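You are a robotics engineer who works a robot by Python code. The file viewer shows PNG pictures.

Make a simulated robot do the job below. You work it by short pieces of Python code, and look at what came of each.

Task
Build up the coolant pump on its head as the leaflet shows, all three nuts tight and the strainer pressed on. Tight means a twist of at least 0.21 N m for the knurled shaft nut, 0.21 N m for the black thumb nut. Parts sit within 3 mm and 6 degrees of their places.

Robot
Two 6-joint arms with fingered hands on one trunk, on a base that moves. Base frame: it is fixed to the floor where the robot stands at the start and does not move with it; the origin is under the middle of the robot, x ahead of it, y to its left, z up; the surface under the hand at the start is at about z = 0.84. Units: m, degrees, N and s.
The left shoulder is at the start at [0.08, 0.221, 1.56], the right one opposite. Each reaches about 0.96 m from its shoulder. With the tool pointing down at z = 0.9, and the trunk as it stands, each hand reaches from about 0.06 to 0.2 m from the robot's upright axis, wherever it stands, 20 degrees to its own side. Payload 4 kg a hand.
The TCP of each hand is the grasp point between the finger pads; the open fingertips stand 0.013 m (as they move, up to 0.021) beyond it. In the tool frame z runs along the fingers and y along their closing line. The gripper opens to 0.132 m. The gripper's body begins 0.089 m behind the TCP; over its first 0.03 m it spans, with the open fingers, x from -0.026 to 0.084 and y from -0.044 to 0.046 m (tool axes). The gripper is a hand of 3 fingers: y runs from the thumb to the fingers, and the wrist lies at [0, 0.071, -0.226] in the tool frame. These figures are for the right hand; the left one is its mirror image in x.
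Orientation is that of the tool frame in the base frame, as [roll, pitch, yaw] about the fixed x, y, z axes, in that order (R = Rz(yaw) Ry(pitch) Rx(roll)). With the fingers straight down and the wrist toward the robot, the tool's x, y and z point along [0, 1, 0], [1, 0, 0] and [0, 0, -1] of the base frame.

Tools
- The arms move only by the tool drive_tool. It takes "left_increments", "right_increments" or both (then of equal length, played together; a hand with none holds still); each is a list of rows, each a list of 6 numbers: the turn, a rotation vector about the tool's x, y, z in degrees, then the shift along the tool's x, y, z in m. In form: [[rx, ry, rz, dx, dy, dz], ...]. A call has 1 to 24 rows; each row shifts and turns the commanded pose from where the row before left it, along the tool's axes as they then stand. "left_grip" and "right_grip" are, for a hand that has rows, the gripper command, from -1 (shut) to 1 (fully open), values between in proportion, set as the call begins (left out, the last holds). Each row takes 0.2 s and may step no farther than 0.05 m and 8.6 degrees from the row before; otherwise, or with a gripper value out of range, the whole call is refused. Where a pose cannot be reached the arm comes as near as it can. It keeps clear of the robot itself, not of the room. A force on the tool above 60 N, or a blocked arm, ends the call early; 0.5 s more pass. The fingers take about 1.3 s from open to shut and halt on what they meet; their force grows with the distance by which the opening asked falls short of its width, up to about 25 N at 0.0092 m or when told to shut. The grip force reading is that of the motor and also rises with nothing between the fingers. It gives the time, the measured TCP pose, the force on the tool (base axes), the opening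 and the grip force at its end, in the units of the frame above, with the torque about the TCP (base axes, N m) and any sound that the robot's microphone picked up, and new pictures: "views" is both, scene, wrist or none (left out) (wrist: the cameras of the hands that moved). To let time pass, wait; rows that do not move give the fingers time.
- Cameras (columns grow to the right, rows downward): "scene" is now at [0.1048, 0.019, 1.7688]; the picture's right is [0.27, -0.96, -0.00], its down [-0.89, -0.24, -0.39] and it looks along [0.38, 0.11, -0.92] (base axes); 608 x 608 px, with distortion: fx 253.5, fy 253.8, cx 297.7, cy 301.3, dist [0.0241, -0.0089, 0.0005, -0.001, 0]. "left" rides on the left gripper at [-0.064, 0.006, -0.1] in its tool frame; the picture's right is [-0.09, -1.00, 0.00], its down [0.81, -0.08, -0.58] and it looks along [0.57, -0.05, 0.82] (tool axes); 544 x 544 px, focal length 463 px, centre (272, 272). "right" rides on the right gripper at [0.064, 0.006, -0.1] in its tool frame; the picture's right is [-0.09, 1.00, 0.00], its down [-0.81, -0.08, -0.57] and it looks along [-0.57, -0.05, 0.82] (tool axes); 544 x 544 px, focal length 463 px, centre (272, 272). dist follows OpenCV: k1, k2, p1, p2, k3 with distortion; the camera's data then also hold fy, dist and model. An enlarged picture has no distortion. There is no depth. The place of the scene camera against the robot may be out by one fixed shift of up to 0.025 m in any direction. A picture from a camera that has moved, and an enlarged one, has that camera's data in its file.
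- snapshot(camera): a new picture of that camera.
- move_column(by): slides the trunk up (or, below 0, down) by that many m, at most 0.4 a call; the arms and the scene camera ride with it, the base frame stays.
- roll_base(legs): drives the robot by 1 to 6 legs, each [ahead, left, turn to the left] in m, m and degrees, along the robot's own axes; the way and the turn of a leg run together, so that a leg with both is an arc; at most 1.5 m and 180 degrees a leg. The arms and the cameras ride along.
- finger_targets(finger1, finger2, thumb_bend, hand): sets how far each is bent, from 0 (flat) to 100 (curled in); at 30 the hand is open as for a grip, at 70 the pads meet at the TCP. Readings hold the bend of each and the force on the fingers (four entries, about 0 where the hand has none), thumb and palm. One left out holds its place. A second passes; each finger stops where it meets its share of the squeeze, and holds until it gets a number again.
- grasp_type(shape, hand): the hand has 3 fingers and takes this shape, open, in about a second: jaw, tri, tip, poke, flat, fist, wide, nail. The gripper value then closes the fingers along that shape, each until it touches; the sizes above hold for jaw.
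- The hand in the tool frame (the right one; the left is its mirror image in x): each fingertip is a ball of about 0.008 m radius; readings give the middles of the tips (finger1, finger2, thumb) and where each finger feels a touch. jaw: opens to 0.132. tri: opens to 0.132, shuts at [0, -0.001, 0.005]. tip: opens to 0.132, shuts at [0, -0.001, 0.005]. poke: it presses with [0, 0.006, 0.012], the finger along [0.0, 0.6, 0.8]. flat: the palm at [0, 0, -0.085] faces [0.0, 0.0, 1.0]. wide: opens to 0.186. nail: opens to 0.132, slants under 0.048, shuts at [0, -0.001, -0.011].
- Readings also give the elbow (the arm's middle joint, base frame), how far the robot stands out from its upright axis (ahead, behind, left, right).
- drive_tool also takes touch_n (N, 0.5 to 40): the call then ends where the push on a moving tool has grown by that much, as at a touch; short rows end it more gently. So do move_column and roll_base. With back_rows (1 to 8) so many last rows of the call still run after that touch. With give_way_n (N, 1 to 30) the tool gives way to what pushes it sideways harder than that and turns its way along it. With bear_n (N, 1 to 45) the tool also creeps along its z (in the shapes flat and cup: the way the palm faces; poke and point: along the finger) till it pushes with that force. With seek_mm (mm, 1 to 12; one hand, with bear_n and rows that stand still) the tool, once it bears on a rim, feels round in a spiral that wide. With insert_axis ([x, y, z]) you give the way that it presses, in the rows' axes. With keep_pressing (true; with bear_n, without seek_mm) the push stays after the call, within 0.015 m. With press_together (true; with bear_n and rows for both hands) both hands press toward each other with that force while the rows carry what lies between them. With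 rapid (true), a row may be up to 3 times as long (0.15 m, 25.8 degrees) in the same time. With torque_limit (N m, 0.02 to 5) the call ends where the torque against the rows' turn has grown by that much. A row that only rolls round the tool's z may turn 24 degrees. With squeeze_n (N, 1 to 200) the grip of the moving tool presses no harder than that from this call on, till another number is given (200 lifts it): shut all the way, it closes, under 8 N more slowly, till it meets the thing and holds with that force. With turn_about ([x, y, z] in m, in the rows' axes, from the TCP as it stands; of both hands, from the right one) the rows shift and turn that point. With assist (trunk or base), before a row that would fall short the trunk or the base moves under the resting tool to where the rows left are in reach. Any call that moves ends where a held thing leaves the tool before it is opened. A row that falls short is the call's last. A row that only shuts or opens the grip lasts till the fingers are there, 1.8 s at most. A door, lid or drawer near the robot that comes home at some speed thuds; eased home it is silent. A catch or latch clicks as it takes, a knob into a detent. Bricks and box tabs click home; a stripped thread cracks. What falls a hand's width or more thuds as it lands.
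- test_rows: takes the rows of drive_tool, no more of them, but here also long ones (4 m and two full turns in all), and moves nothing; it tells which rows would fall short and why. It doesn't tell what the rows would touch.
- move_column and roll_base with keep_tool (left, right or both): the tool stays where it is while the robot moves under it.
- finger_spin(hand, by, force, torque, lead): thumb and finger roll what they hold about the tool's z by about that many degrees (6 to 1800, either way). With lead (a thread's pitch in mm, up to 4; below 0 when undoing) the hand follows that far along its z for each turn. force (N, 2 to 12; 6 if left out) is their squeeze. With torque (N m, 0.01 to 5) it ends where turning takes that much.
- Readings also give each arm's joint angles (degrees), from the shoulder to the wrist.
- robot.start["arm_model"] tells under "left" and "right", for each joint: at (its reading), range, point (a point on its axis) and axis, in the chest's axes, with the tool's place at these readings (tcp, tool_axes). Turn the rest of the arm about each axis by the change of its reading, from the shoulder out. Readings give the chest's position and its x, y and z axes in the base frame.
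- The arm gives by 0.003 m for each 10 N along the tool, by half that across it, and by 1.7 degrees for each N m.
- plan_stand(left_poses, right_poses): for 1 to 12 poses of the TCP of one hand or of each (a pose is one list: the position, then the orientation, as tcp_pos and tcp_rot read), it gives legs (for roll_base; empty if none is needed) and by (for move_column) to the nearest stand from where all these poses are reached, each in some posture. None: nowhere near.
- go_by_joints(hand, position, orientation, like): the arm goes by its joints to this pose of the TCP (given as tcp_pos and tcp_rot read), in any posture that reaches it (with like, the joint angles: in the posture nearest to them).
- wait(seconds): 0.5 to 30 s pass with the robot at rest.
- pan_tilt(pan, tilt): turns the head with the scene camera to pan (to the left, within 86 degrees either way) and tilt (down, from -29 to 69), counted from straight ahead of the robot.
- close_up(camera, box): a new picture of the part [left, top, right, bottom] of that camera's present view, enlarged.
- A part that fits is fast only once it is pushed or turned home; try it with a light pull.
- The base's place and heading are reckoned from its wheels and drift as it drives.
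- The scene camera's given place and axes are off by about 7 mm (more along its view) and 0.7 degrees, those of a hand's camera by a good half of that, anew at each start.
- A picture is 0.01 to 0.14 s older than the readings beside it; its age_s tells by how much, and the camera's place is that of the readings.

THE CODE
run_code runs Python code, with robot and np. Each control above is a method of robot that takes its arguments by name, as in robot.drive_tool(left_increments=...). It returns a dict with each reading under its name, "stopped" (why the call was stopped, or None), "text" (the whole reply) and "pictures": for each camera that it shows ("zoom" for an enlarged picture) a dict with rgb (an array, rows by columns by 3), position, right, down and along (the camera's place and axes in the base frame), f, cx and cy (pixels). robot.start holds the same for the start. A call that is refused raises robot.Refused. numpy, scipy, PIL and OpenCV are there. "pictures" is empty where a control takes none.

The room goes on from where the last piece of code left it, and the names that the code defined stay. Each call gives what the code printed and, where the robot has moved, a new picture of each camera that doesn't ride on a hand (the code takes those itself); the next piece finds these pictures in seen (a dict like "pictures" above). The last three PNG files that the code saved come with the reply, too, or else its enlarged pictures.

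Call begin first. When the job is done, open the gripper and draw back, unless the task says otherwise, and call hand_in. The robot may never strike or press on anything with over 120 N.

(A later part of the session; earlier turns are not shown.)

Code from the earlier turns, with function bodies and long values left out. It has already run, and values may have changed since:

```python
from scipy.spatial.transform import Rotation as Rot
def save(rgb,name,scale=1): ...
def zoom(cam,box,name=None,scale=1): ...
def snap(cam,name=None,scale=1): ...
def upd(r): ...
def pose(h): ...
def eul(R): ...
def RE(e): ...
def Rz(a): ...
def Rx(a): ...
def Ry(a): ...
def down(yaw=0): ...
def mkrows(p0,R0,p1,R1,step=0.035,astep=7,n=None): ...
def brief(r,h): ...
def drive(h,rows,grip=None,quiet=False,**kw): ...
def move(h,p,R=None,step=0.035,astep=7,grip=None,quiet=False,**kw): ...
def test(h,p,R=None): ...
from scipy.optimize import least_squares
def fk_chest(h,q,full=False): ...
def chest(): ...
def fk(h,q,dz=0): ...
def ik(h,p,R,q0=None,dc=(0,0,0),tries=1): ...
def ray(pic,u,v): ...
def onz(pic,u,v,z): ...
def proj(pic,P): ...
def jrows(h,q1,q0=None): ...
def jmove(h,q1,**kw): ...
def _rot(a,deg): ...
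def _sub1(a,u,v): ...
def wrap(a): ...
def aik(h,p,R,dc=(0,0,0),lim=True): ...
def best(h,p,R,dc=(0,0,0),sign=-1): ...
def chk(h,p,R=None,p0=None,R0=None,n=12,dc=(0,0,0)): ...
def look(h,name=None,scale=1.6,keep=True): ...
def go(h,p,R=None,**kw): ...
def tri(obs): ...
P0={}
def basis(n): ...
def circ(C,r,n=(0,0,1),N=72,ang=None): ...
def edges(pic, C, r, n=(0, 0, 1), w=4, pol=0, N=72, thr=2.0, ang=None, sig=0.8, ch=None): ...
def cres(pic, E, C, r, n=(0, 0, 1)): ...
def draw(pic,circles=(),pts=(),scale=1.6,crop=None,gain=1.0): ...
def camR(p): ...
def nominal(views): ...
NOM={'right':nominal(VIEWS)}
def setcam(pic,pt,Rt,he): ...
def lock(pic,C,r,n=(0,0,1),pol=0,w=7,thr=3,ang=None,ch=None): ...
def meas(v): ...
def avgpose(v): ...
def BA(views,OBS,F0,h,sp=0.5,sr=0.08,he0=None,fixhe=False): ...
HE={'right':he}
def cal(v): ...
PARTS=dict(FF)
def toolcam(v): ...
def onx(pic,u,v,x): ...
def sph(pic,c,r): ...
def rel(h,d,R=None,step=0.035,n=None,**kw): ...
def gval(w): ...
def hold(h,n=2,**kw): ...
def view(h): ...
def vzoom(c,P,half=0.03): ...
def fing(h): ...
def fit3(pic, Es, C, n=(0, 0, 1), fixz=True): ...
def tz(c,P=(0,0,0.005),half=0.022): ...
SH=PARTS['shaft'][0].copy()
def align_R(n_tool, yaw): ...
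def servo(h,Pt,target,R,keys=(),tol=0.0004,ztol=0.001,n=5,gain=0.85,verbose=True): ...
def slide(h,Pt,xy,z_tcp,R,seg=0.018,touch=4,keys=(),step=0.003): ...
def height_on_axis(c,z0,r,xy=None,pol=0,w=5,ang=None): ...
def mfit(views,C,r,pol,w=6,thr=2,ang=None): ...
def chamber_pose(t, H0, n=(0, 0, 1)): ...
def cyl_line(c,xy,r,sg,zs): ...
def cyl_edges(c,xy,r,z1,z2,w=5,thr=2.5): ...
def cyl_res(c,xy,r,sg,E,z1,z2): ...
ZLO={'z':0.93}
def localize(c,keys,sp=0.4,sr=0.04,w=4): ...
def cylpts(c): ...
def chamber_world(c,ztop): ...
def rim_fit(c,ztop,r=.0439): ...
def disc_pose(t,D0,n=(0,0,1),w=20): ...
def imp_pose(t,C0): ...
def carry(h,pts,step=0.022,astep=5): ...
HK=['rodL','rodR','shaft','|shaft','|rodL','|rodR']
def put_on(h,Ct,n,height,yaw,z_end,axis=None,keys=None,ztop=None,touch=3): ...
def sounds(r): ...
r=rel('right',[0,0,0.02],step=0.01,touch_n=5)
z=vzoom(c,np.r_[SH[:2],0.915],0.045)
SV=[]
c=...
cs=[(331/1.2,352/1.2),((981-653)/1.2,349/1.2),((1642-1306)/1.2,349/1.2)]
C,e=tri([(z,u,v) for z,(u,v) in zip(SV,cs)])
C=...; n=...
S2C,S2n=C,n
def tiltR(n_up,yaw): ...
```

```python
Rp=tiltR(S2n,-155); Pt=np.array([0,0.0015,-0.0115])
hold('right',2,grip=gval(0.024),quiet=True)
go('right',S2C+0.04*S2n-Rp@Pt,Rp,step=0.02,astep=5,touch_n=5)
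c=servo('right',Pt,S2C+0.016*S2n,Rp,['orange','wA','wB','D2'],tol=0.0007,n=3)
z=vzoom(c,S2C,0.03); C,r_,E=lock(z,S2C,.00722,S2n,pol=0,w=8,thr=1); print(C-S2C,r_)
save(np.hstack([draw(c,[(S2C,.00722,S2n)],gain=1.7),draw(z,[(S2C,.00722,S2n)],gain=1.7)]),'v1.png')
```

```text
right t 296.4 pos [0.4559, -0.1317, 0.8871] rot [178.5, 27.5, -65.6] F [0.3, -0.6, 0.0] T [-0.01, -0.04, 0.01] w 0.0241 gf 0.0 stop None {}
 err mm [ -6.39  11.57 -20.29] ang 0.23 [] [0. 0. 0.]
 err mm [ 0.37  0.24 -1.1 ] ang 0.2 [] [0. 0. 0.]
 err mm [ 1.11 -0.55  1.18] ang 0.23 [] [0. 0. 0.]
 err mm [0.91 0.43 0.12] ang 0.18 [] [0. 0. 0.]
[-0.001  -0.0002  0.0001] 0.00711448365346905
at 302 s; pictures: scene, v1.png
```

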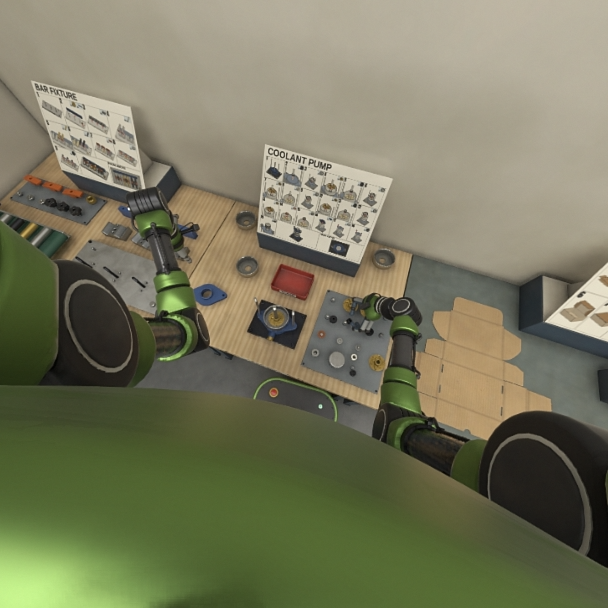

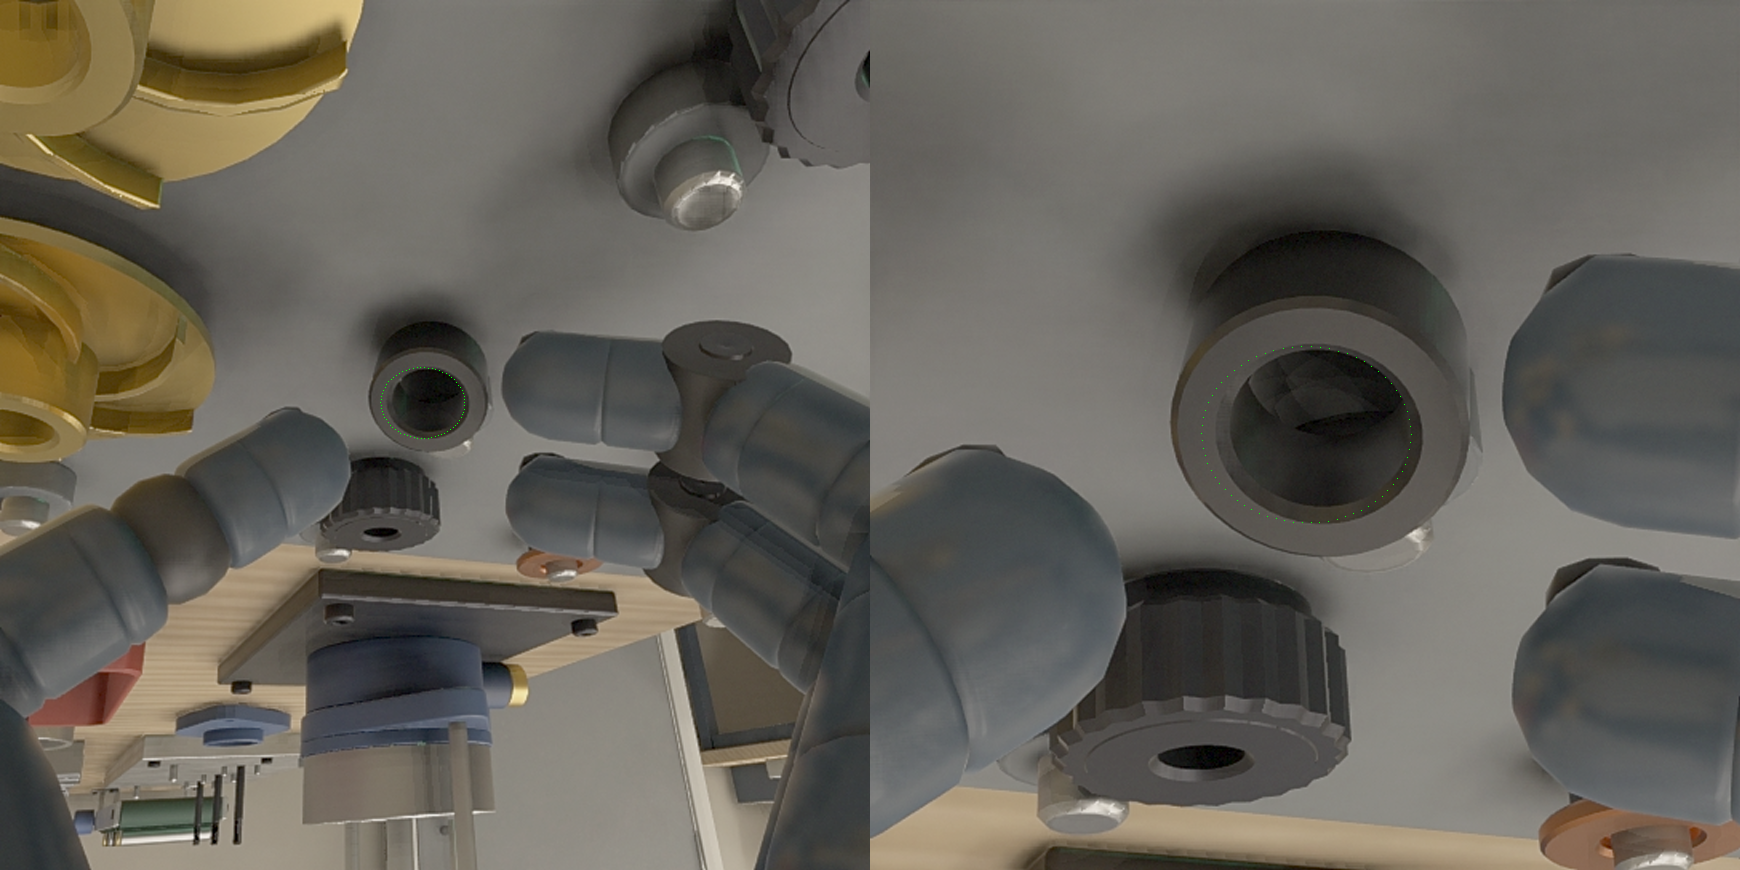

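```python
r=rel('right',-0.010*S2n,step=0.002,touch_n=2.2)
if not r['stopped']: r=rel('right',-0.008*S2n,step=0.0008,touch_n=2.2)
fing('right')
c=view('right'); print('top in tool',c['R'].T@(S2C-c['P']))
r=hold('right',2,grip=-1,squeeze_n=5); r=hold('right',2); fing('right')
c=view('right'); t=tz(c,(0,0,-0.008),0.024); Ct=c['R'].T@(S2C-c['P'])
def sp_pose(t,C0,n=(0,0,1),pol=0,rin=.00722,w=14):
    C,r,E=lock(t,C0,rin,n,pol=pol,w=w,thr=1.2)
    if C is None: return None,None,()
    C,n,res=fit3(t,[(E,rin,0)],C,n,fixz=False); return C,n,E
C1,n,E=sp_pose(t,Ct,pol=1); print(Ct,C1,n)
save(draw(t,[(Ct,.00722)],E,gain=1.8),'v1.png')
```

```text
right t 303.1 pos [0.4473, -0.1166, 0.8604] rot [178.7, 27.4, -65.5] F [0.7, 0.3, 0.7] T [0.0, 0.01, 0.0] w 0.0241 gf 0.1 stop None {}
right t 305.5 pos [0.4472, -0.1122, 0.851] rot [178.8, 27.5, -65.5] F [0.0, -1.3, 1.8] T [-0.05, 0.02, 0.0] w 0.0241 gf 0.0 stop None {}
{'right_bend': [68.0, 68.0, 48.0], 'right_finger forces': [1.5, 0.1, 0.0, 0.0, 0.1, 0.0], 'right_fingertips': [[0.0119, 0.02, -0.0111], [-0.0125, 0.0203, -0.0111], [0.0005, -0.0219, -0.0115]], 'right_touch': [[0.0159, 0.0153, -0.0045], None, None]}
top in tool [ 0.0001  0.0025 -0.0125]
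right t 307.3 pos [0.4469, -0.1122, 0.8511] rot [178.7, 27.5, -65.6] F [0.6, -0.6, 1.1] T [-0.02, 0.01, -0.03] w 0.0135 gf 4.4 stop None {}
right t 307.8 pos [0.4469, -0.1122, 0.8511] rot [178.7, 27.5, -65.6] F [-0.2, -0.1, 1.4] T [0.01, 0.0, 0.01] w 0.0127 gf 3.3 stop None {}
{'right_bend': [71.0, 71.0, 53.0], 'right_finger forces': [3.1, 2.0, 0.0, 0.1, 3.7, 0.0], 'right_fingertips': [[0.0125, 0.015, -0.011], [-0.0123, 0.0149, -0.0113], [0.0001, -0.015, -0.0118]], 'right_touch': [[0.01, 0.0085, -0.0065], [-0.007, 0.0088, -0.0071], [-0.0001, -0.0084, -0.0118]]}
[ 0.0002  0.0026 -0.0127] [ 0.0002  0.0033 -0.013 ] [-0.0335 -0.0188  0.9993]
at 308 s; pictures: scene, v1.png
```

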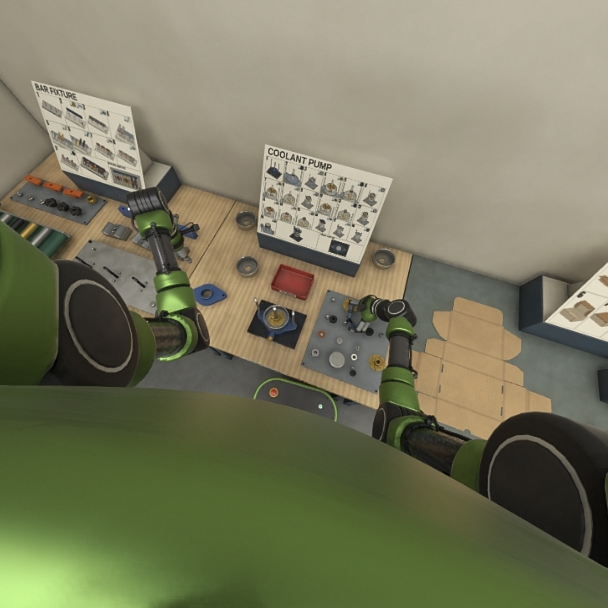

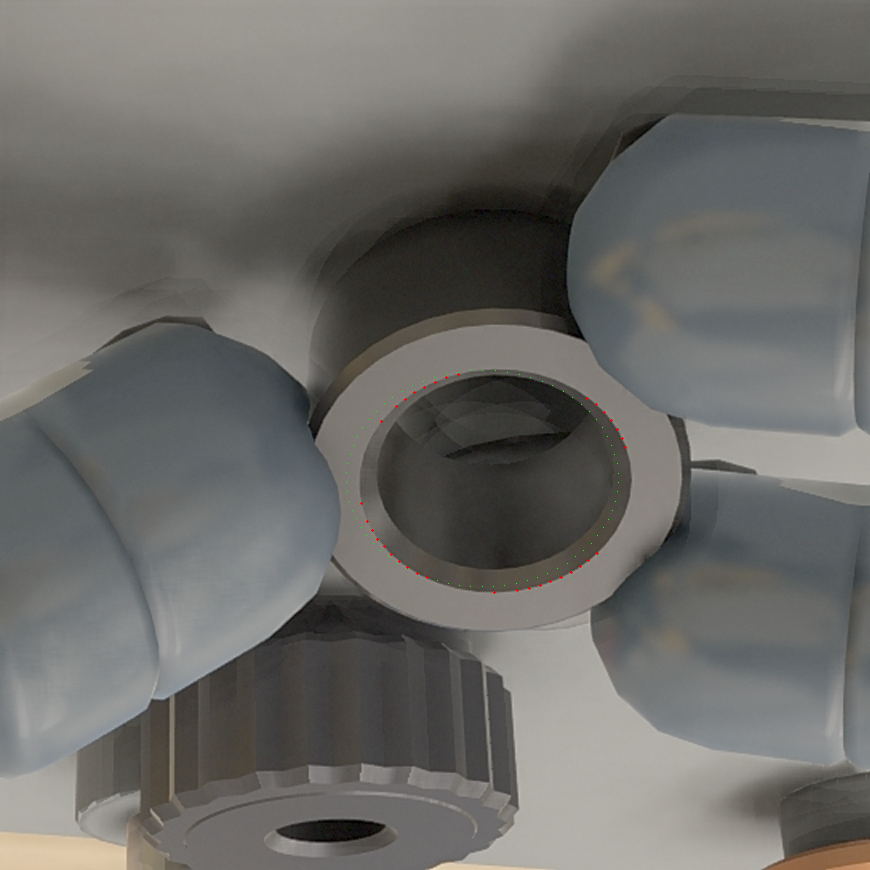

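```python
r=hold('right',2,grip=-1,squeeze_n=7,quiet=True)
r=rel('right',0.012*S2n,step=0.002); r=rel('right',[0,0,0.03],step=0.01); fing('right')
carry('right',[([0.45,-0.11,0.94],down(-105))])
def sp_pose(t,C0,rin=.00722,rout=.01025,h=.0125,w=14):
    # top inner chamfer edge plus the outline of the lower end
    n=np.array([0,0,1.]); C=np.array(C0,float)
    for ww in(w,8,3):
        E=edges(t,C,rin,n,w=ww,pol=1,thr=1.2)
        C,_,_=fit3(t,[(E,rin,0)],C,n,fixz=True)
    E=edges(t,C,rin,n,w=3,pol=1,thr=1.2); C,n,res=fit3(t,[(E,rin,0)],C,n,fixz=False)
    Eb=edges(t,C+(h-.0005)*n,rout,n,w=8,pol=0,thr=3,ang=np.r_[-70:12:3])
    C2,n2,res=fit3(t,[(E,rin,0),(Eb,rout,h-.0005)],C,n,fixz=False)
    print('  top only',C,n,' both',C2,n2,len(E),len(Eb),round(res,2))
    return C2,n2,np.vstack([E,Eb])
c=view('right'); t=tz(c,(0,0,-0.008),0.024); C2,n,E=sp_pose(t,C1)
save(draw(t,[],E,gain=1.8),'v1.png')
```

```text
right t 310.7 pos [0.4487, -0.1176, 0.8631] rot [178.6, 27.5, -65.6] F [-0.1, 0.3, -0.2] T [0.0, 0.0, 0.01] w 0.0131 gf 5.0 stop None {}
right t 312.0 pos [0.4486, -0.1177, 0.8922] rot [178.7, 27.4, -65.5] F [-0.6, 0.1, 0.1] T [0.0, -0.02, 0.01] w 0.0125 gf 4.5 stop None {}
{'right_bend': [72.0, 72.0, 53.0], 'right_finger forces': [2.2, 2.3, 0.0, 0.0, 3.7, 0.0], 'right_fingertips': [[0.0117, 0.014, -0.0112], [-0.0119, 0.0143, -0.0106], [0.0, -0.0152, -0.0102]], 'right_touch': [[0.0067, 0.0091, -0.0087], [-0.0076, 0.009, -0.0077], [0.0002, -0.0083, -0.011]]}
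right t 314.8 pos [0.4495, -0.1091, 0.9401] rot [179.8, 0.3, -15.1] F [0.0, 0.1, -0.1] T [-0.01, -0.01, 0.0] w 0.0125 gf 5.0 stop None {}
  top only [ 0.0001  0.003  -0.0126] [-0.0259 -0.0529  0.9983]  both [-0.      0.003  -0.0125] [-0.0311 -0.0618  0.9976] 72 28 0.21
at 315 s; pictures: scene, v1.png
```

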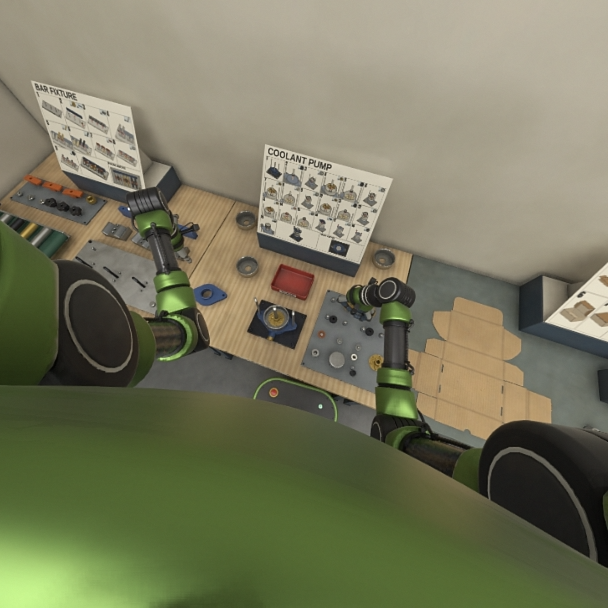

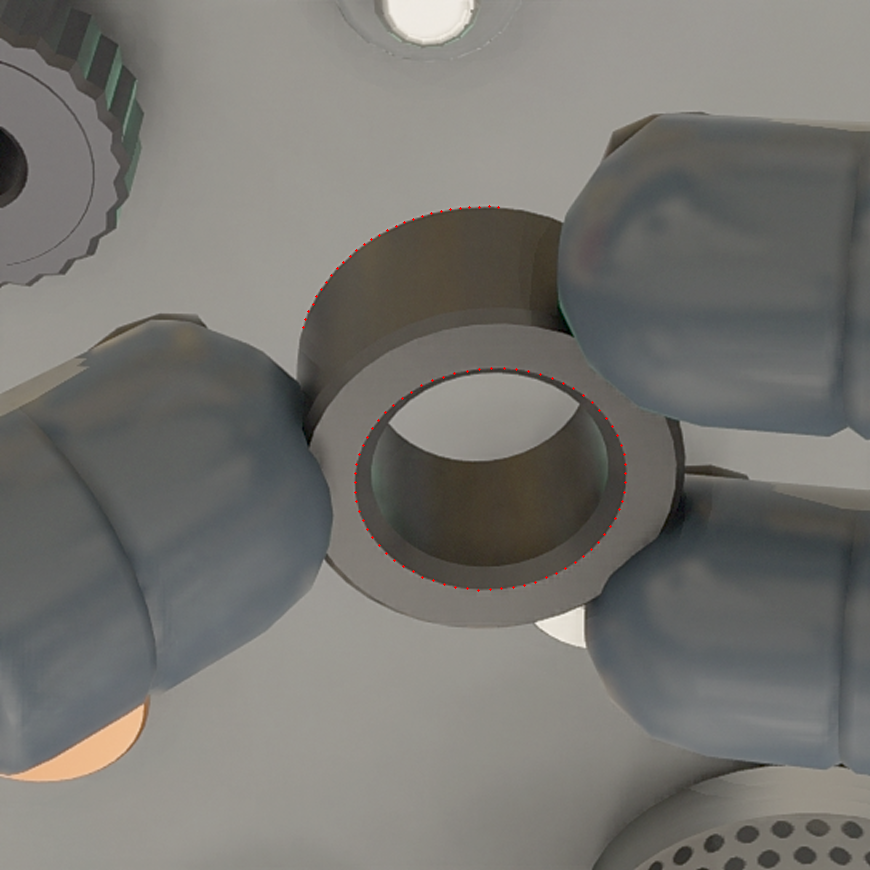

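```python
Rg=align_R(n,-50)
carry('right',[([0.45,-0.05,1.06],down(-85)),(np.r_[(SH-Rg@C2)[:2],1.055],Rg)])
c=view('right'); t=tz(c,(0,0,-0.008),0.024); C3,n3,E=sp_pose(t,C2,w=6)
assert np.linalg.norm(C3-C2)<0.001
c,ok=put_on('right',C3,(n+n3)/2,0.0125,-50,0.935)
print(ok,c['P']); save(draw(c,[(np.r_[SH[:2],0.924],.0439)],gain=1.3),'v1.png')
```

```text
right t 319.9 pos [0.3664, 0.1442, 1.0545] rot [176.6, -1.5, 40.2] F [-0.4, 0.1, -0.1] T [0.03, 0.0, 0.01] w 0.0125 gf 5.0 stop None {}
  top only [ 0.0001  0.0034 -0.0129] [-0.0126 -0.0811  0.9966]  both [-0.0001  0.0034 -0.0127] [-0.0199 -0.0896  0.9958] 68 28 0.27
 err mm [  1.39   2.22 -31.01] ang 1.21 ['rodL', 'shaft', '|shaft', '|rodL', '|rodR'] [-0.94 -0.28  0.19]
 err mm [-0.08 -1.7   0.53] ang 0.18 ['rodL', '|shaft', '|rodL'] [-0.44  0.14  0.13]
 err mm [-0.78 -0.56  0.12] ang 0.18 ['rodL', 'rodR', '|shaft', '|rodL'] [-0.27 -0.24 -0.  ]
 err mm [-0.23 -0.13 -0.29] ang 0.25 ['rodL', 'rodR', '|shaft', '|rodL'] [-0.04  0.92 -0.4 ]
right t 328.0 pos [0.3668, 0.1462, 1.0176] rot [175.6, -1.4, 40.3] F [-0.7, 0.4, 0.0] T [-0.04, 0.02, -0.01] w 0.0122 gf 6.5 stop stopped in row 11 (right hand): the force on the tool changed by as much as was asked; the commanded pose now lies on the row's line, as far along as the tool got {}
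{'right_bend': [72.0, 71.0, 53.0], 'right_finger forces': [3.7, 2.6, 0.1, 0.0, 5.4, 0.0], 'right_fingertips': [[0.0117, 0.0136, -0.0122], [-0.0115, 0.0145, -0.0105], [-0.0002, -0.0136, -0.0123]], 'right_touch': [[0.0087, 0.0082, -0.0101], [-0.0066, 0.0079, -0.0069], [0.0001, -0.0069, -0.0119]]}
False [0.3668 0.1466 1.0174]
at 329 s; pictures: scene, v1.png
```

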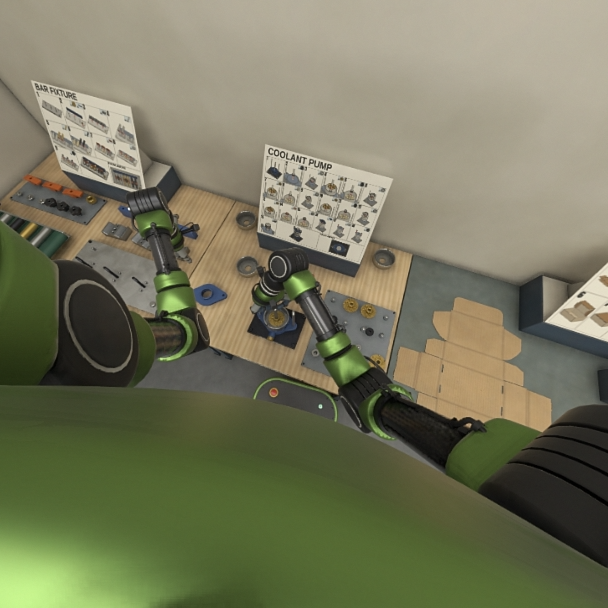

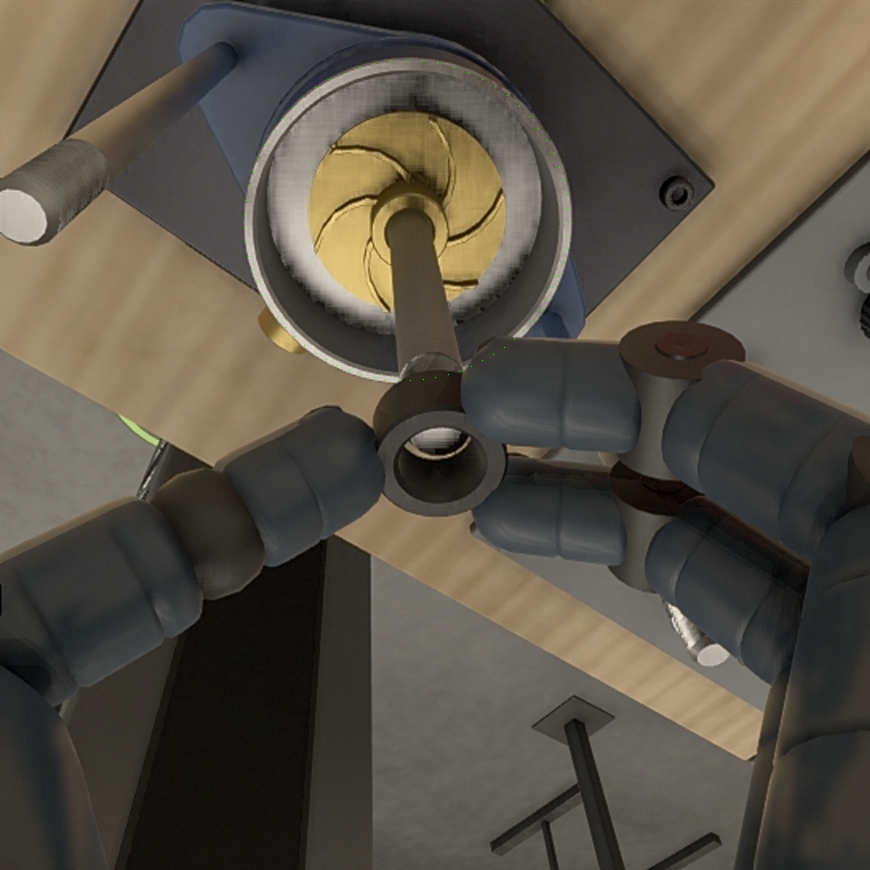

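```python
c=localize(view('right'),HK); t=tz(c,(0,0,-0.008),0.024); C4,n4,E=sp_pose(t,C3,w=14)
St=c['R'].T@(SH-c['P']); ax=c['R'].T@np.array([0,0,-1.]); print('shaft top in tool',St,'axis',ax,'bottom',C4+n4*.0125)
save(draw(t,[(St,.005,ax),(St+ax*.0015,.006,ax)],E,gain=1.8),'v1.png')
```

```text
top only [ 0.      0.0034 -0.0136] [-0.0255 -0.0573  0.998 ]  both [-0.0001  0.0034 -0.0135] [-0.0332 -0.0672  0.9972] 59 28 0.28
shaft top in tool [-0.0009  0.0033 -0.0031] axis [-0.0249 -0.0768  0.9967] bottom [-0.0005  0.0026 -0.001 ]
at 329 s; pictures: scene, v1.png
```

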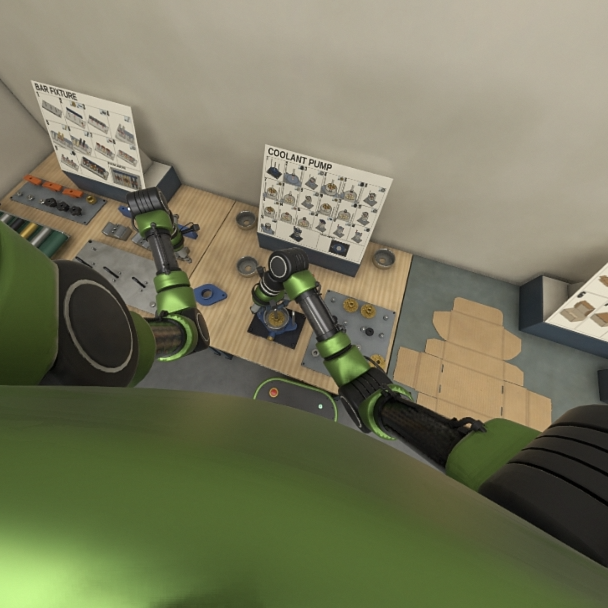

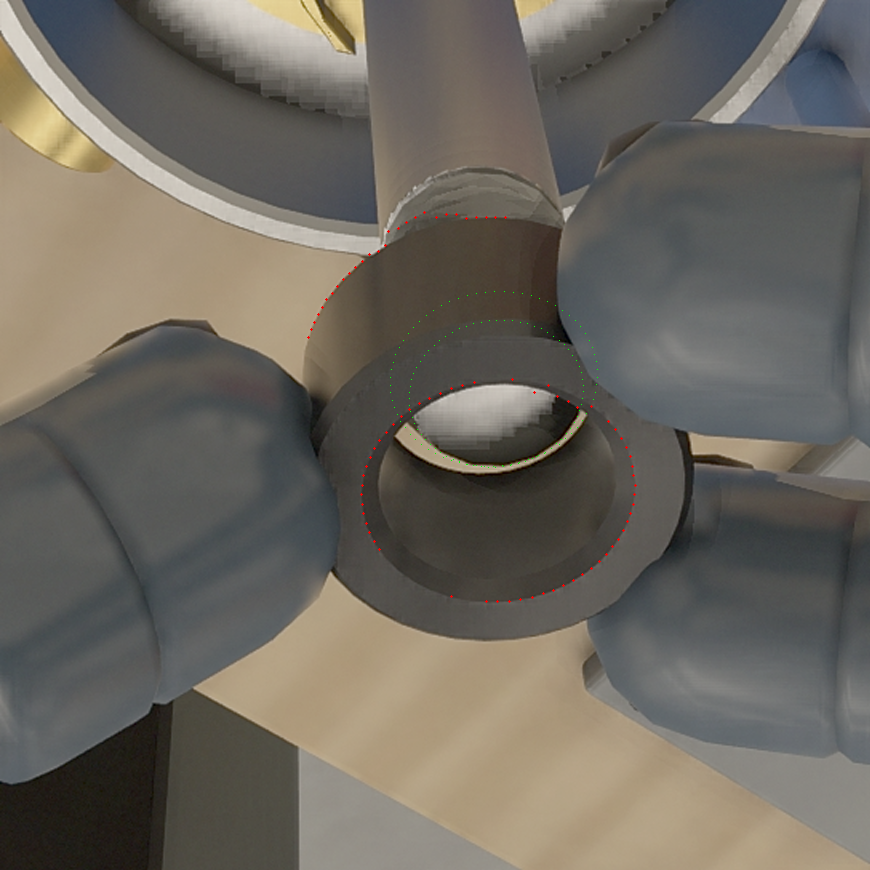

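```python
r=drive('right',[[0,0,0,-0.0001,0.0007,0]])
r=rel('right',[0,0,-0.012],step=0.001,touch_n=4); fing('right')
if not r['stopped']:
    c=slide('right',C4+n4*.006,SH,0.935,Rg,keys=HK,seg=0.02)
else: c=view('right')
print(c['P']); save(draw(c,[(np.r_[SH[:2],0.924],.0439)],gain=1.3),'v1.png')
```

```text
right t 329.6 pos [0.3669, 0.1459, 1.0175] rot [175.6, -1.4, 40.3] F [-0.1, 0.7, 0.2] T [0.01, 0.03, -0.02] w 0.0126 gf 4.4 stop None {}
right t 332.9 pos [0.3671, 0.146, 1.0066] rot [175.7, -1.6, 40.2] F [-0.4, -2.1, 1.1] T [0.03, -0.05, 0.0] w 0.0119 gf 6.8 stop None {}
{'right_bend': [72.0, 72.0, 53.0], 'right_finger forces': [3.2, 3.7, 0.1, 0.1, 4.7, 0.1], 'right_fingertips': [[0.0113, 0.0134, -0.0112], [-0.0119, 0.0142, -0.0104], [-0.0006, -0.0146, -0.0111]], 'right_touch': [[0.0072, 0.0092, -0.0091], [-0.0077, 0.009, -0.0064], [-0.0001, -0.0084, -0.0102]]}
  z 1.0054 exy [-0.02 -0.64] F [ 0.3 -2.3  1. ]
  z 0.9852 exy [-0.39  0.02] F [-0.6 -1.3 -0.3]
  z 0.9657 exy [-0.39  0.  ] F [-0.1  0.6 -0.1]
  z 0.947 exy [-0.17  0.22] F [-0.5  0.7 -0.1]
[0.3662 0.1461 0.9338]
at 342 s; pictures: scene, v1.png
```

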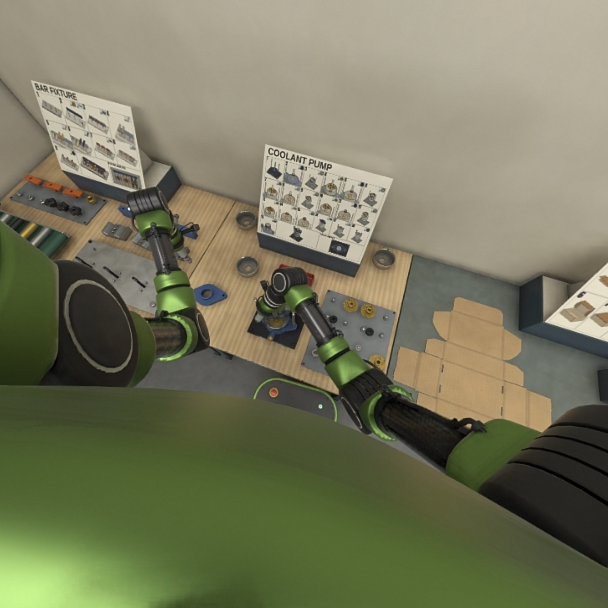

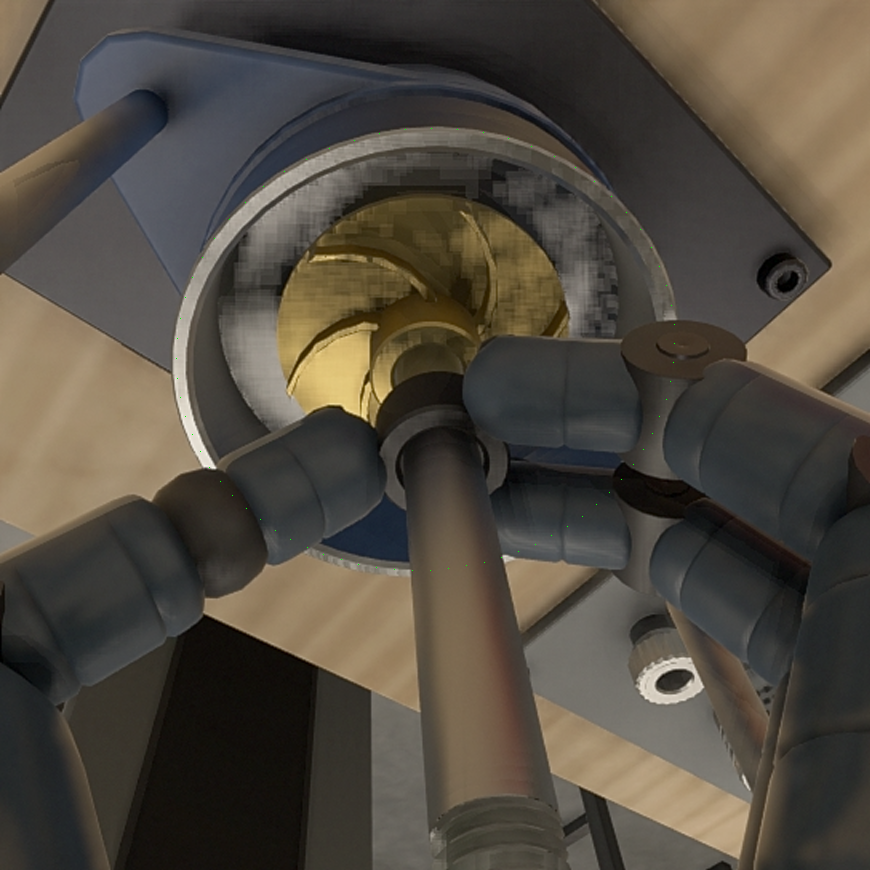

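```python
r=hold('right',3,grip=gval(0.024)); print(sounds(r))
r=rel('right',[0,0,0.025],step=0.01,touch_n=5)
c=localize(view('right'),HK); z=vzoom(c,np.r_[SH[:2],0.925],0.03)
print(height_on_axis(z,0.9306,.0098,pol=-1,w=8,ang=np.r_[-80:160:4]))
save(draw(z,[(np.r_[SH[:2],0.9306],.0098),(np.r_[SH[:2],0.9182],.0104)],gain=1.5),'v1.png')
rel('right',[0,0,1.065-c['P'][2]],step=0.015,touch_n=5)
go('right',[0.50,-0.12,1.06],down(-110),quiet=True)
r=upd(robot.grasp_type(shape='tip',hand='right'))
ZLO['z']=0.935
for dz in(0,-0.04,-0.08,-0.12,-0.16):
    print(dz,'R far',[round(best('right',(0.755,-0.21,0.868),down(y),(0,0,dz))[1]) for y in(-120,-135,-150,-160)],'L far',[round(best('left',(0.74,0.41,0.868),down(y),(0,0,dz))[1]) for y in(120,135,150,165,180,-165)],
      'R head',[round(best('right',(0.3675,0.144,zz),down(-50),(0,0,dz))[1]) for zz in(0.95,1.09)],'L head',[round(best('left',(0.3675,0.144,1.09),down(y),(0,0,dz))[1]) for y in(105,120,130,140,150,-150,-140)])
```

```text
right t 343.7 pos [0.3659, 0.1459, 0.9339] rot [175.7, -1.5, 40.3] F [0.4, 0.1, -0.6] T [0.03, 0.02, 0.0] w 0.0236 gf 0.0 stop None {}
[]
right t 345.4 pos [0.3663, 0.1456, 0.9589] rot [175.6, -1.5, 40.3] F [-0.5, 0.0, 0.4] T [0.01, 0.03, 0.02] w 0.0237 gf 0.1 stop None {}
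(array([0.3678, 0.1435, 0.9304]), np.float64(10.14), 25)
right t 350.9 pos [0.3659, 0.1474, 1.0658] rot [175.8, -1.7, 40.3] F [-0.4, 0.5, -1.1] T [-0.01, 0.01, 0.01] w 0.0237 gf 0.0 stop None {}
0 R far [-99, -99, -99, -99] L far [-99, -99, -99, -99, -99, -99] R head [25, 8] L head [13, 13, 12, 11, 10, 13, 15]
-0.04 R far [-99, -99, -99, -99] L far [-99, -99, -99, -99, -99, -99] R head [20, 3] L head [7, 9, 7, 6, 5, 9, 10]
-0.08 R far [-99, -99, -99, -99] L far [-99, -99, -99, -99, -99, -99] R head [15, -1] L head [1, 4, 3, 2, 1, 4, 4]
-0.12 R far [-99, 21, 32, 23] L far [-99, -99, -99, 21, 19, -6] R head [10, -5] L head [-5, 1, -99, -99, -99, 1, -3]
-0.16 R far [27, 38, 33, 19] L far [-99, -99, 30, 36, 15, -7] R head [6, -9] L head [-11, -99, -99, -99, -99, -99, -9]
at 354 s; pictures: scene, v1.png
```

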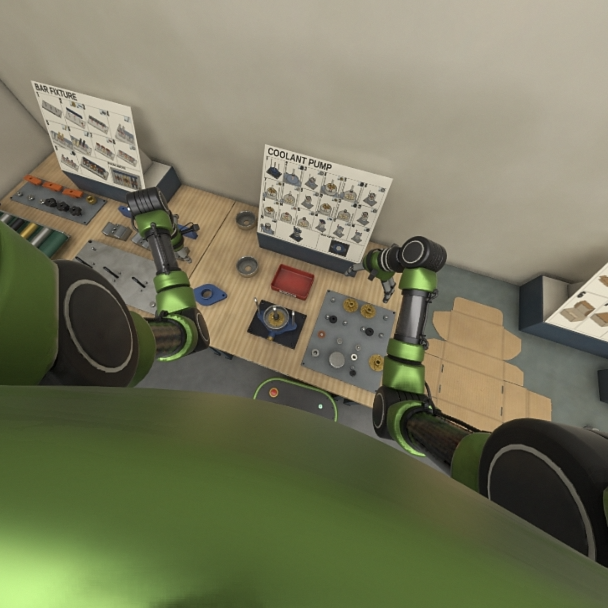

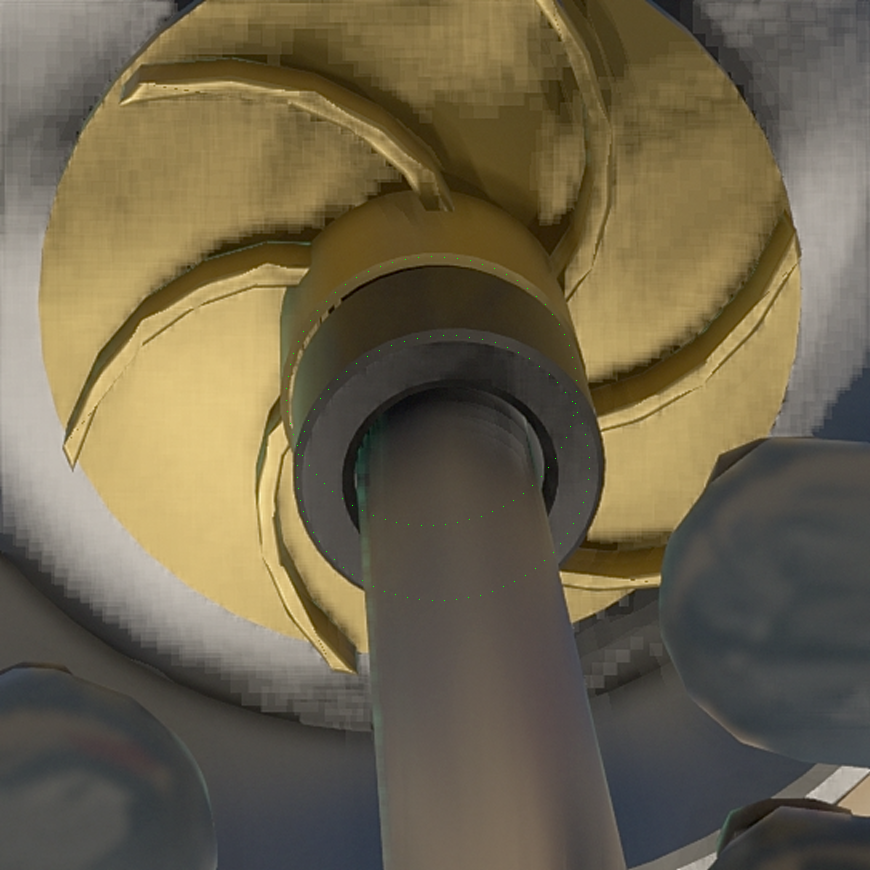

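```python
go('right',[0.47,-0.22,1.06],down(-120),quiet=True)
q1,m=best('left',[0.48,0.46,1.07],down(135)); print(q1,m)
rows,P=jrows('left',q1); print(P[::3])
if P[:,2].min()>0.99: jmove('left',q1)
```

```text
[  39.3026   13.3994    0.       98.3884   40.9653 -103.0616  108.5024] 11.938424967113093
[[0.5109 0.5256 1.0354]
 [0.5105 0.5348 1.044 ]
 [0.5034 0.534  1.0492]
 [0.4937 0.521  1.0526]
 [0.4852 0.4956 1.058 ]
 [0.48   0.46   1.07  ]]
left t 358.9 pos [0.4843, 0.4597, 1.0692] rot [179.8, -0.2, -135.1] F [0.1, 0.0, 0.1] T [0.0, -0.05, 0.01] w 0.1317 gf 0.1 stop None {}
[39.2, 13.5, 0.0, 98.3, 40.9, -103.2, 108.6]
at 359 s; pictures: scene
```

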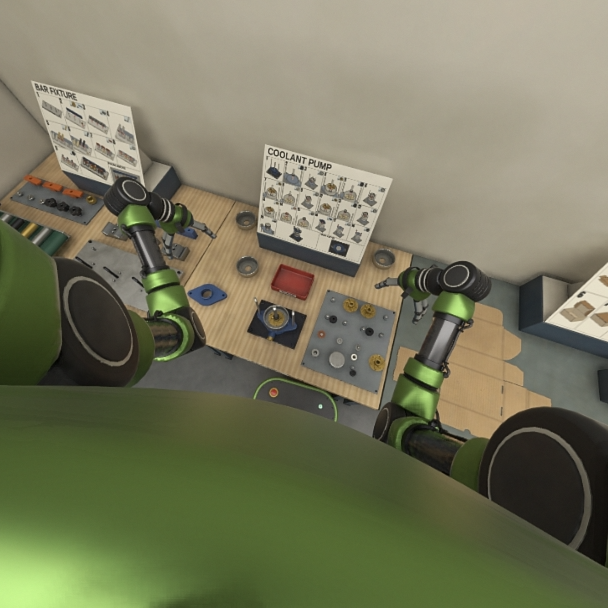

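```python
LV=[]
go('left',[0.42,0.25,1.085],down(125),quiet=True)
for p,R in [([0.40,0.16,1.08],down(105)),([0.385,0.155,1.075],down(130)),([0.385,0.165,1.08],down(152)),([0.37,0.15,1.08],Ry(-22)@down(115)),([0.41,0.15,1.11],Ry(-10)@down(95)),([0.39,0.17,1.07],Rx(-15)@down(135))]:
    print(chk('left',p,R))
    try: go('left',p,R,quiet=True)
    except RuntimeError as e: print(e); continue
    LV.append(look('left',keep=False))
NOM['left']=nominal(LV); HE['left']=NOM['left']; print(NOM['left'])
ims=[draw(cal(v),[PARTS[k] for k in('shaft','rodL','rodR','orange')],scale=1.2,gain=1.2) for v in LV]
save(np.hstack(ims[:3]),'v1.png'); save(np.hstack(ims[3:]),'v2.png')
```

```text
(np.float64(12.8), np.float64(1.3), array([   1.,   -9.,    0.,  125.,   40., -102.,  117.]))
(np.float64(14.3), np.float64(1.9), array([ -2., -16.,   0., 131.,  28., -86., 138.]))
(np.float64(12.9), np.float64(1.9), array([ -5., -18.,   0., 133.,  15., -78., 159.]))
(np.float64(10.2), np.float64(5.0), array([ -2., -31.,   0., 137.,  37., -68., 108.]))
(np.float64(10.0), np.float64(3.4), array([  -0.,  -10.,    0.,  131.,   41., -103.,  108.]))
(np.float64(12.8), np.float64(2.3), array([ 12., -16.,   0., 126.,  46., -86., 134.]))
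(array([-0.0627,  0.0053, -0.0994]), array([[-0.092 ,  0.8149,  0.5722],
       [-0.9958, -0.075 , -0.0532],
       [-0.0004, -0.5747,  0.8184]]))
at 373 s; pictures: scene, v1.png, v2.png
```

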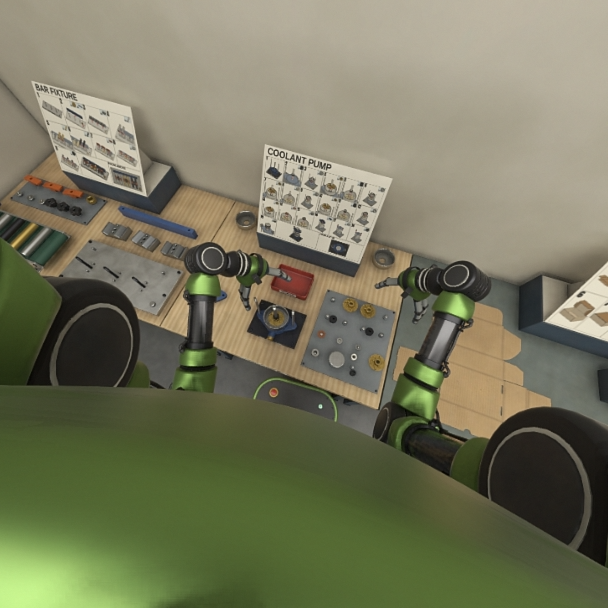

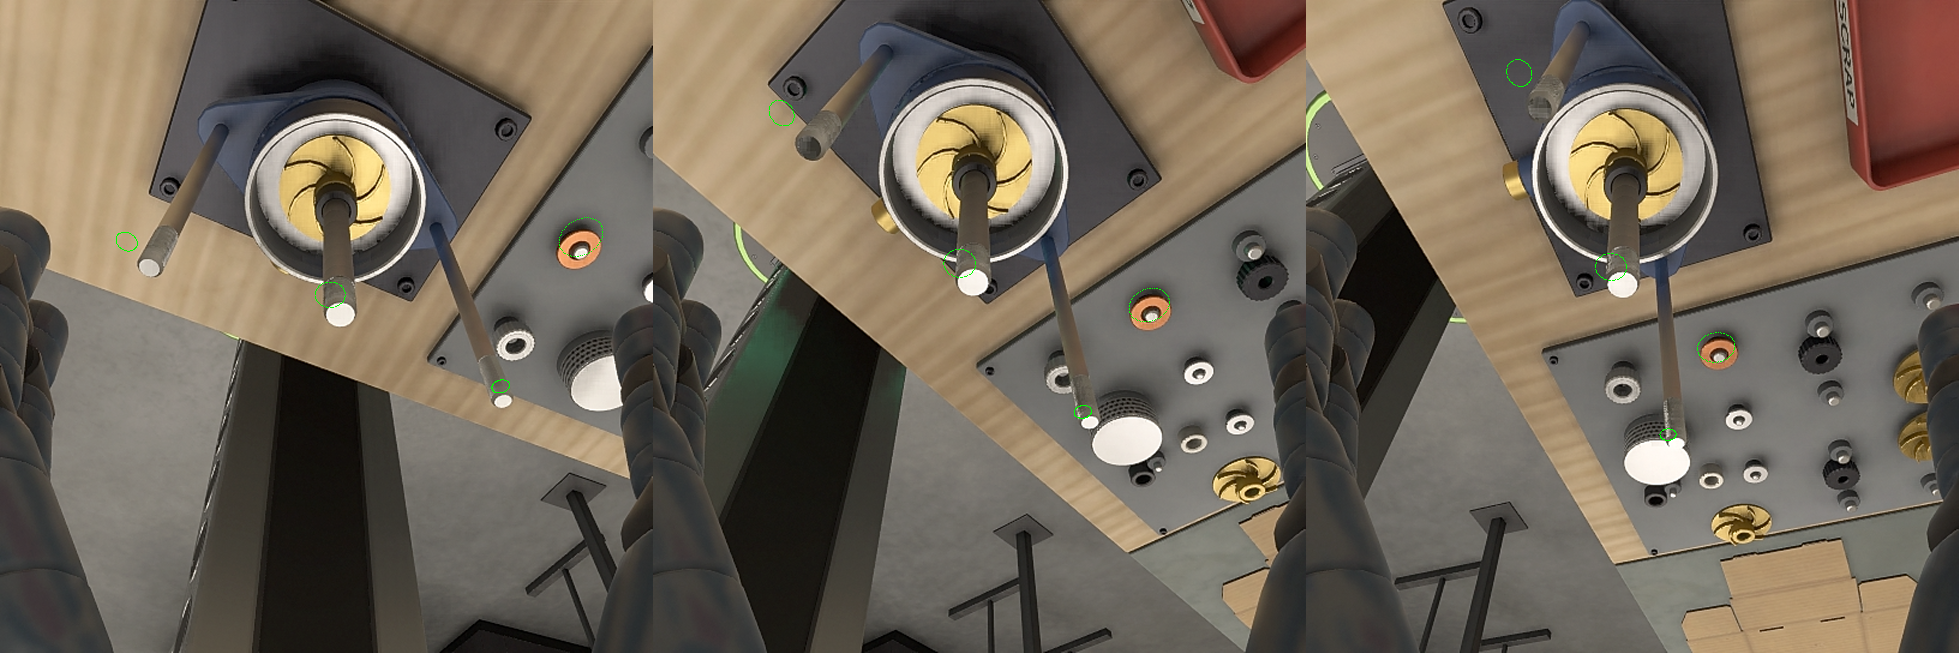

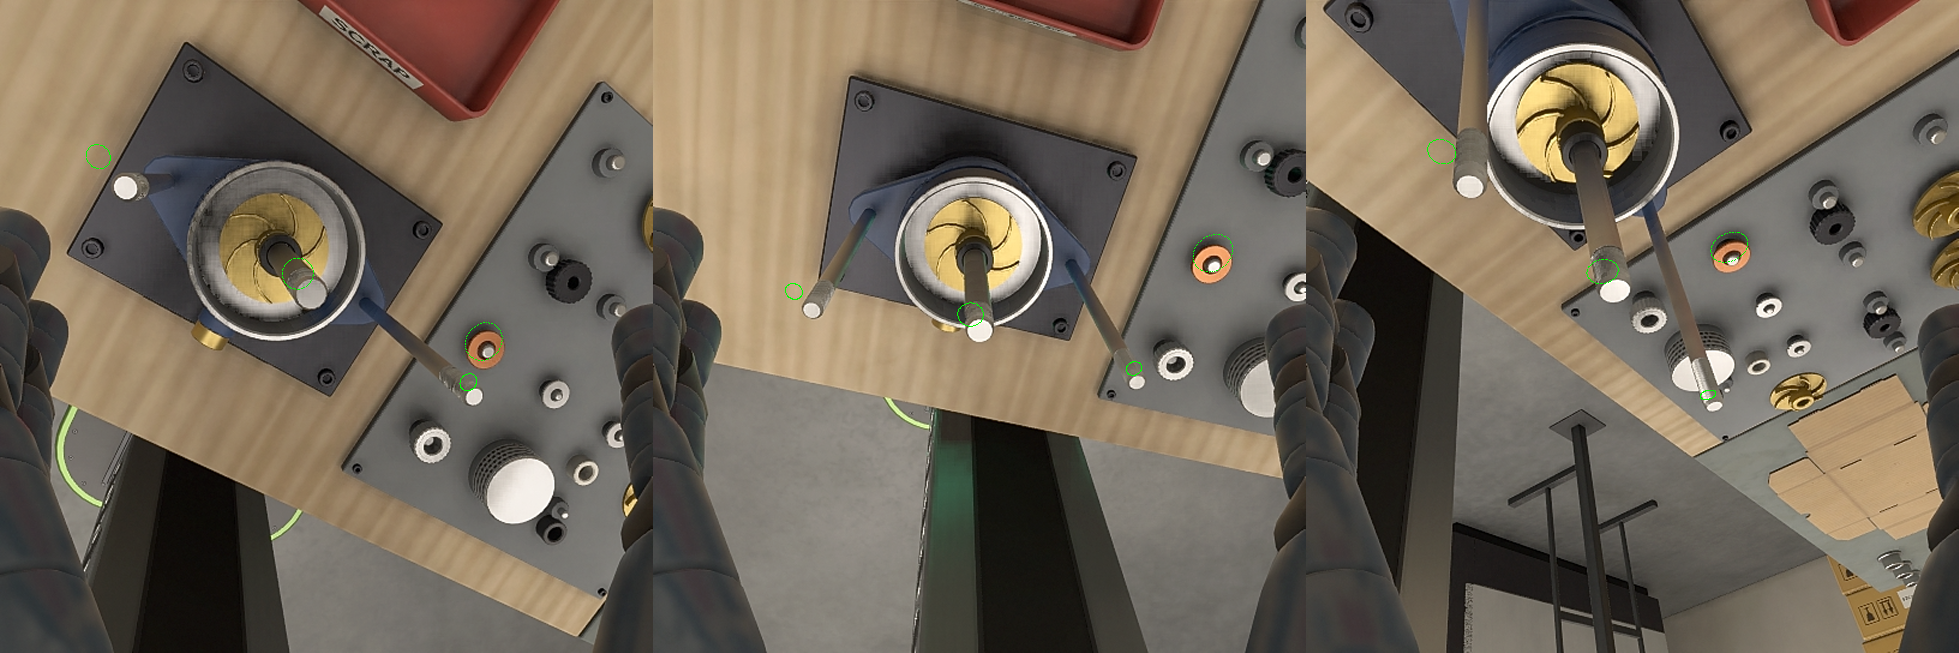

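```python
pk=[dict(rodL=(149,267),shaft=(340,314),rodR=(503,401),orange=(580,249)),dict(rodL=(810,146),shaft=(972,282),rodR=(1089,422),orange=(1150,312)),dict(shaft=(1623,283),orange=(1719,353)),
dict(rodL=(126,187),shaft=(311,293),rodR=(474,397),orange=(486,350)),dict(rodL=(812,310),shaft=(980,329),rodR=(1137,382),orange=(1212,264)),dict(rodL=(1469,184),shaft=(1615,290),rodR=(1715,406),orange=(1731,256))]
base=[avgpose(v) for v in LV]
def mkhe(x,h0): return (h0[0]+x[:3]*1e-3, Rot.from_rotvec(np.radians(x[3:6])).as_matrix()@h0[1])
def res(x):
    he=mkhe(x,NOM['left']); out=[]
    for i,d in enumerate(pk):
        q=setcam(LV[i],*base[i],he)
        for k,(u,v) in d.items(): out+=list(proj(q,PARTS[k][0])-[(u-653*(i%3))/1.2,v/1.2])
    return np.array(out)
s=least_squares(res,np.zeros(6)); print(s.x,np.abs(s.fun).max()); HE['left']=mkhe(s.x,NOM['left'])
OL=[]
for i,v in enumerate(LV):
    c=cal(v)
    for k in('rodL','rodR','shaft','orange','wA','wB','white','strainer'):
        C,r=PARTS[k]; u=proj(c,C)
        if u.min()<10 or u.max()>500: continue
        C2,r2,E=lock(c,C,r,pol=-1,w=4,thr=2)
        if C2 is not None and len(E)>45 and abs(r2-r)<max(0.0003,.02*r) and np.linalg.norm(C2-C)<0.0025: OL.append((i,k,E))
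print([(i,k) for i,k,_ in OL])
def res(x,free):
    he=mkhe(x,NOM['left']); d=x[9:].reshape(-1,6)
    cams=[setcam(LV[i],base[i][0]+(d[i,:3]+x[6:9])*1e-3,Rot.from_rotvec(np.radians(d[i,3:])).as_matrix()@base[i][1],he) for i in range(len(LV))]
    return np.concatenate([cres(cams[i],E[::3],*PARTS[k])*0.6 for i,k,E in OL]+[(d[:,:3]/.4).ravel(),(d[:,3:]/.04).ravel(),x[6:9]/free])
for free in(3,0.01):
    s2=least_squares(res,np.r_[s.x,np.zeros(3+6*len(LV))],args=(free,)); print(s2.x[:9].round(2),np.sqrt(np.mean(s2.fun**2)),s2.cost)
HE['left']=mkhe(s2.x,NOM['left']); print(HE['left'])
```

```text
[-8.7887  5.1656 -3.5115  0.1259 -0.0026 -0.1123] 2.545714762275537
[(0, 'rodL'), (0, 'rodR'), (0, 'shaft'), (0, 'orange'), (1, 'rodR'), (1, 'shaft'), (1, 'orange'), (1, 'wA'), (1, 'wB'), (1, 'white'), (1, 'strainer'), (2, 'rodR'), (2, 'shaft'), (2, 'orange'), (2, 'wA'), (2, 'wB'), (2, 'white'), (2, 'strainer'), (3, 'rodL'), (3, 'rodR'), (3, 'shaft'), (3, 'orange'), (3, 'wA'), (3, 'white'), (3, 'strainer'), (4, 'rodL'), (4, 'rodR'), (4, 'shaft'), (4, 'orange'), (5, 'rodL'), (5, 'rodR'), (5, 'shaft'), (5, 'orange'), (5, 'wA'), (5, 'wB'), (5, 'white'), (5, 'strainer')]
[-8.5   6.12 -5.08  0.12 -0.23  0.12  1.01 -1.11 -0.72] 0.1519672682217275 10.588622205040096
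[-8.71  4.77 -4.28  0.12 -0.24  0.13  0.   -0.    0.  ] 0.1721832147604671 13.593176755646732
(array([-0.0715,  0.01  , -0.1037]), array([[-0.0897,  0.8175,  0.5689],
       [-0.996 , -0.072 , -0.0537],
       [-0.003 , -0.5714,  0.8207]]))
at 373 s; pictures: none, as the robot has not moved
```

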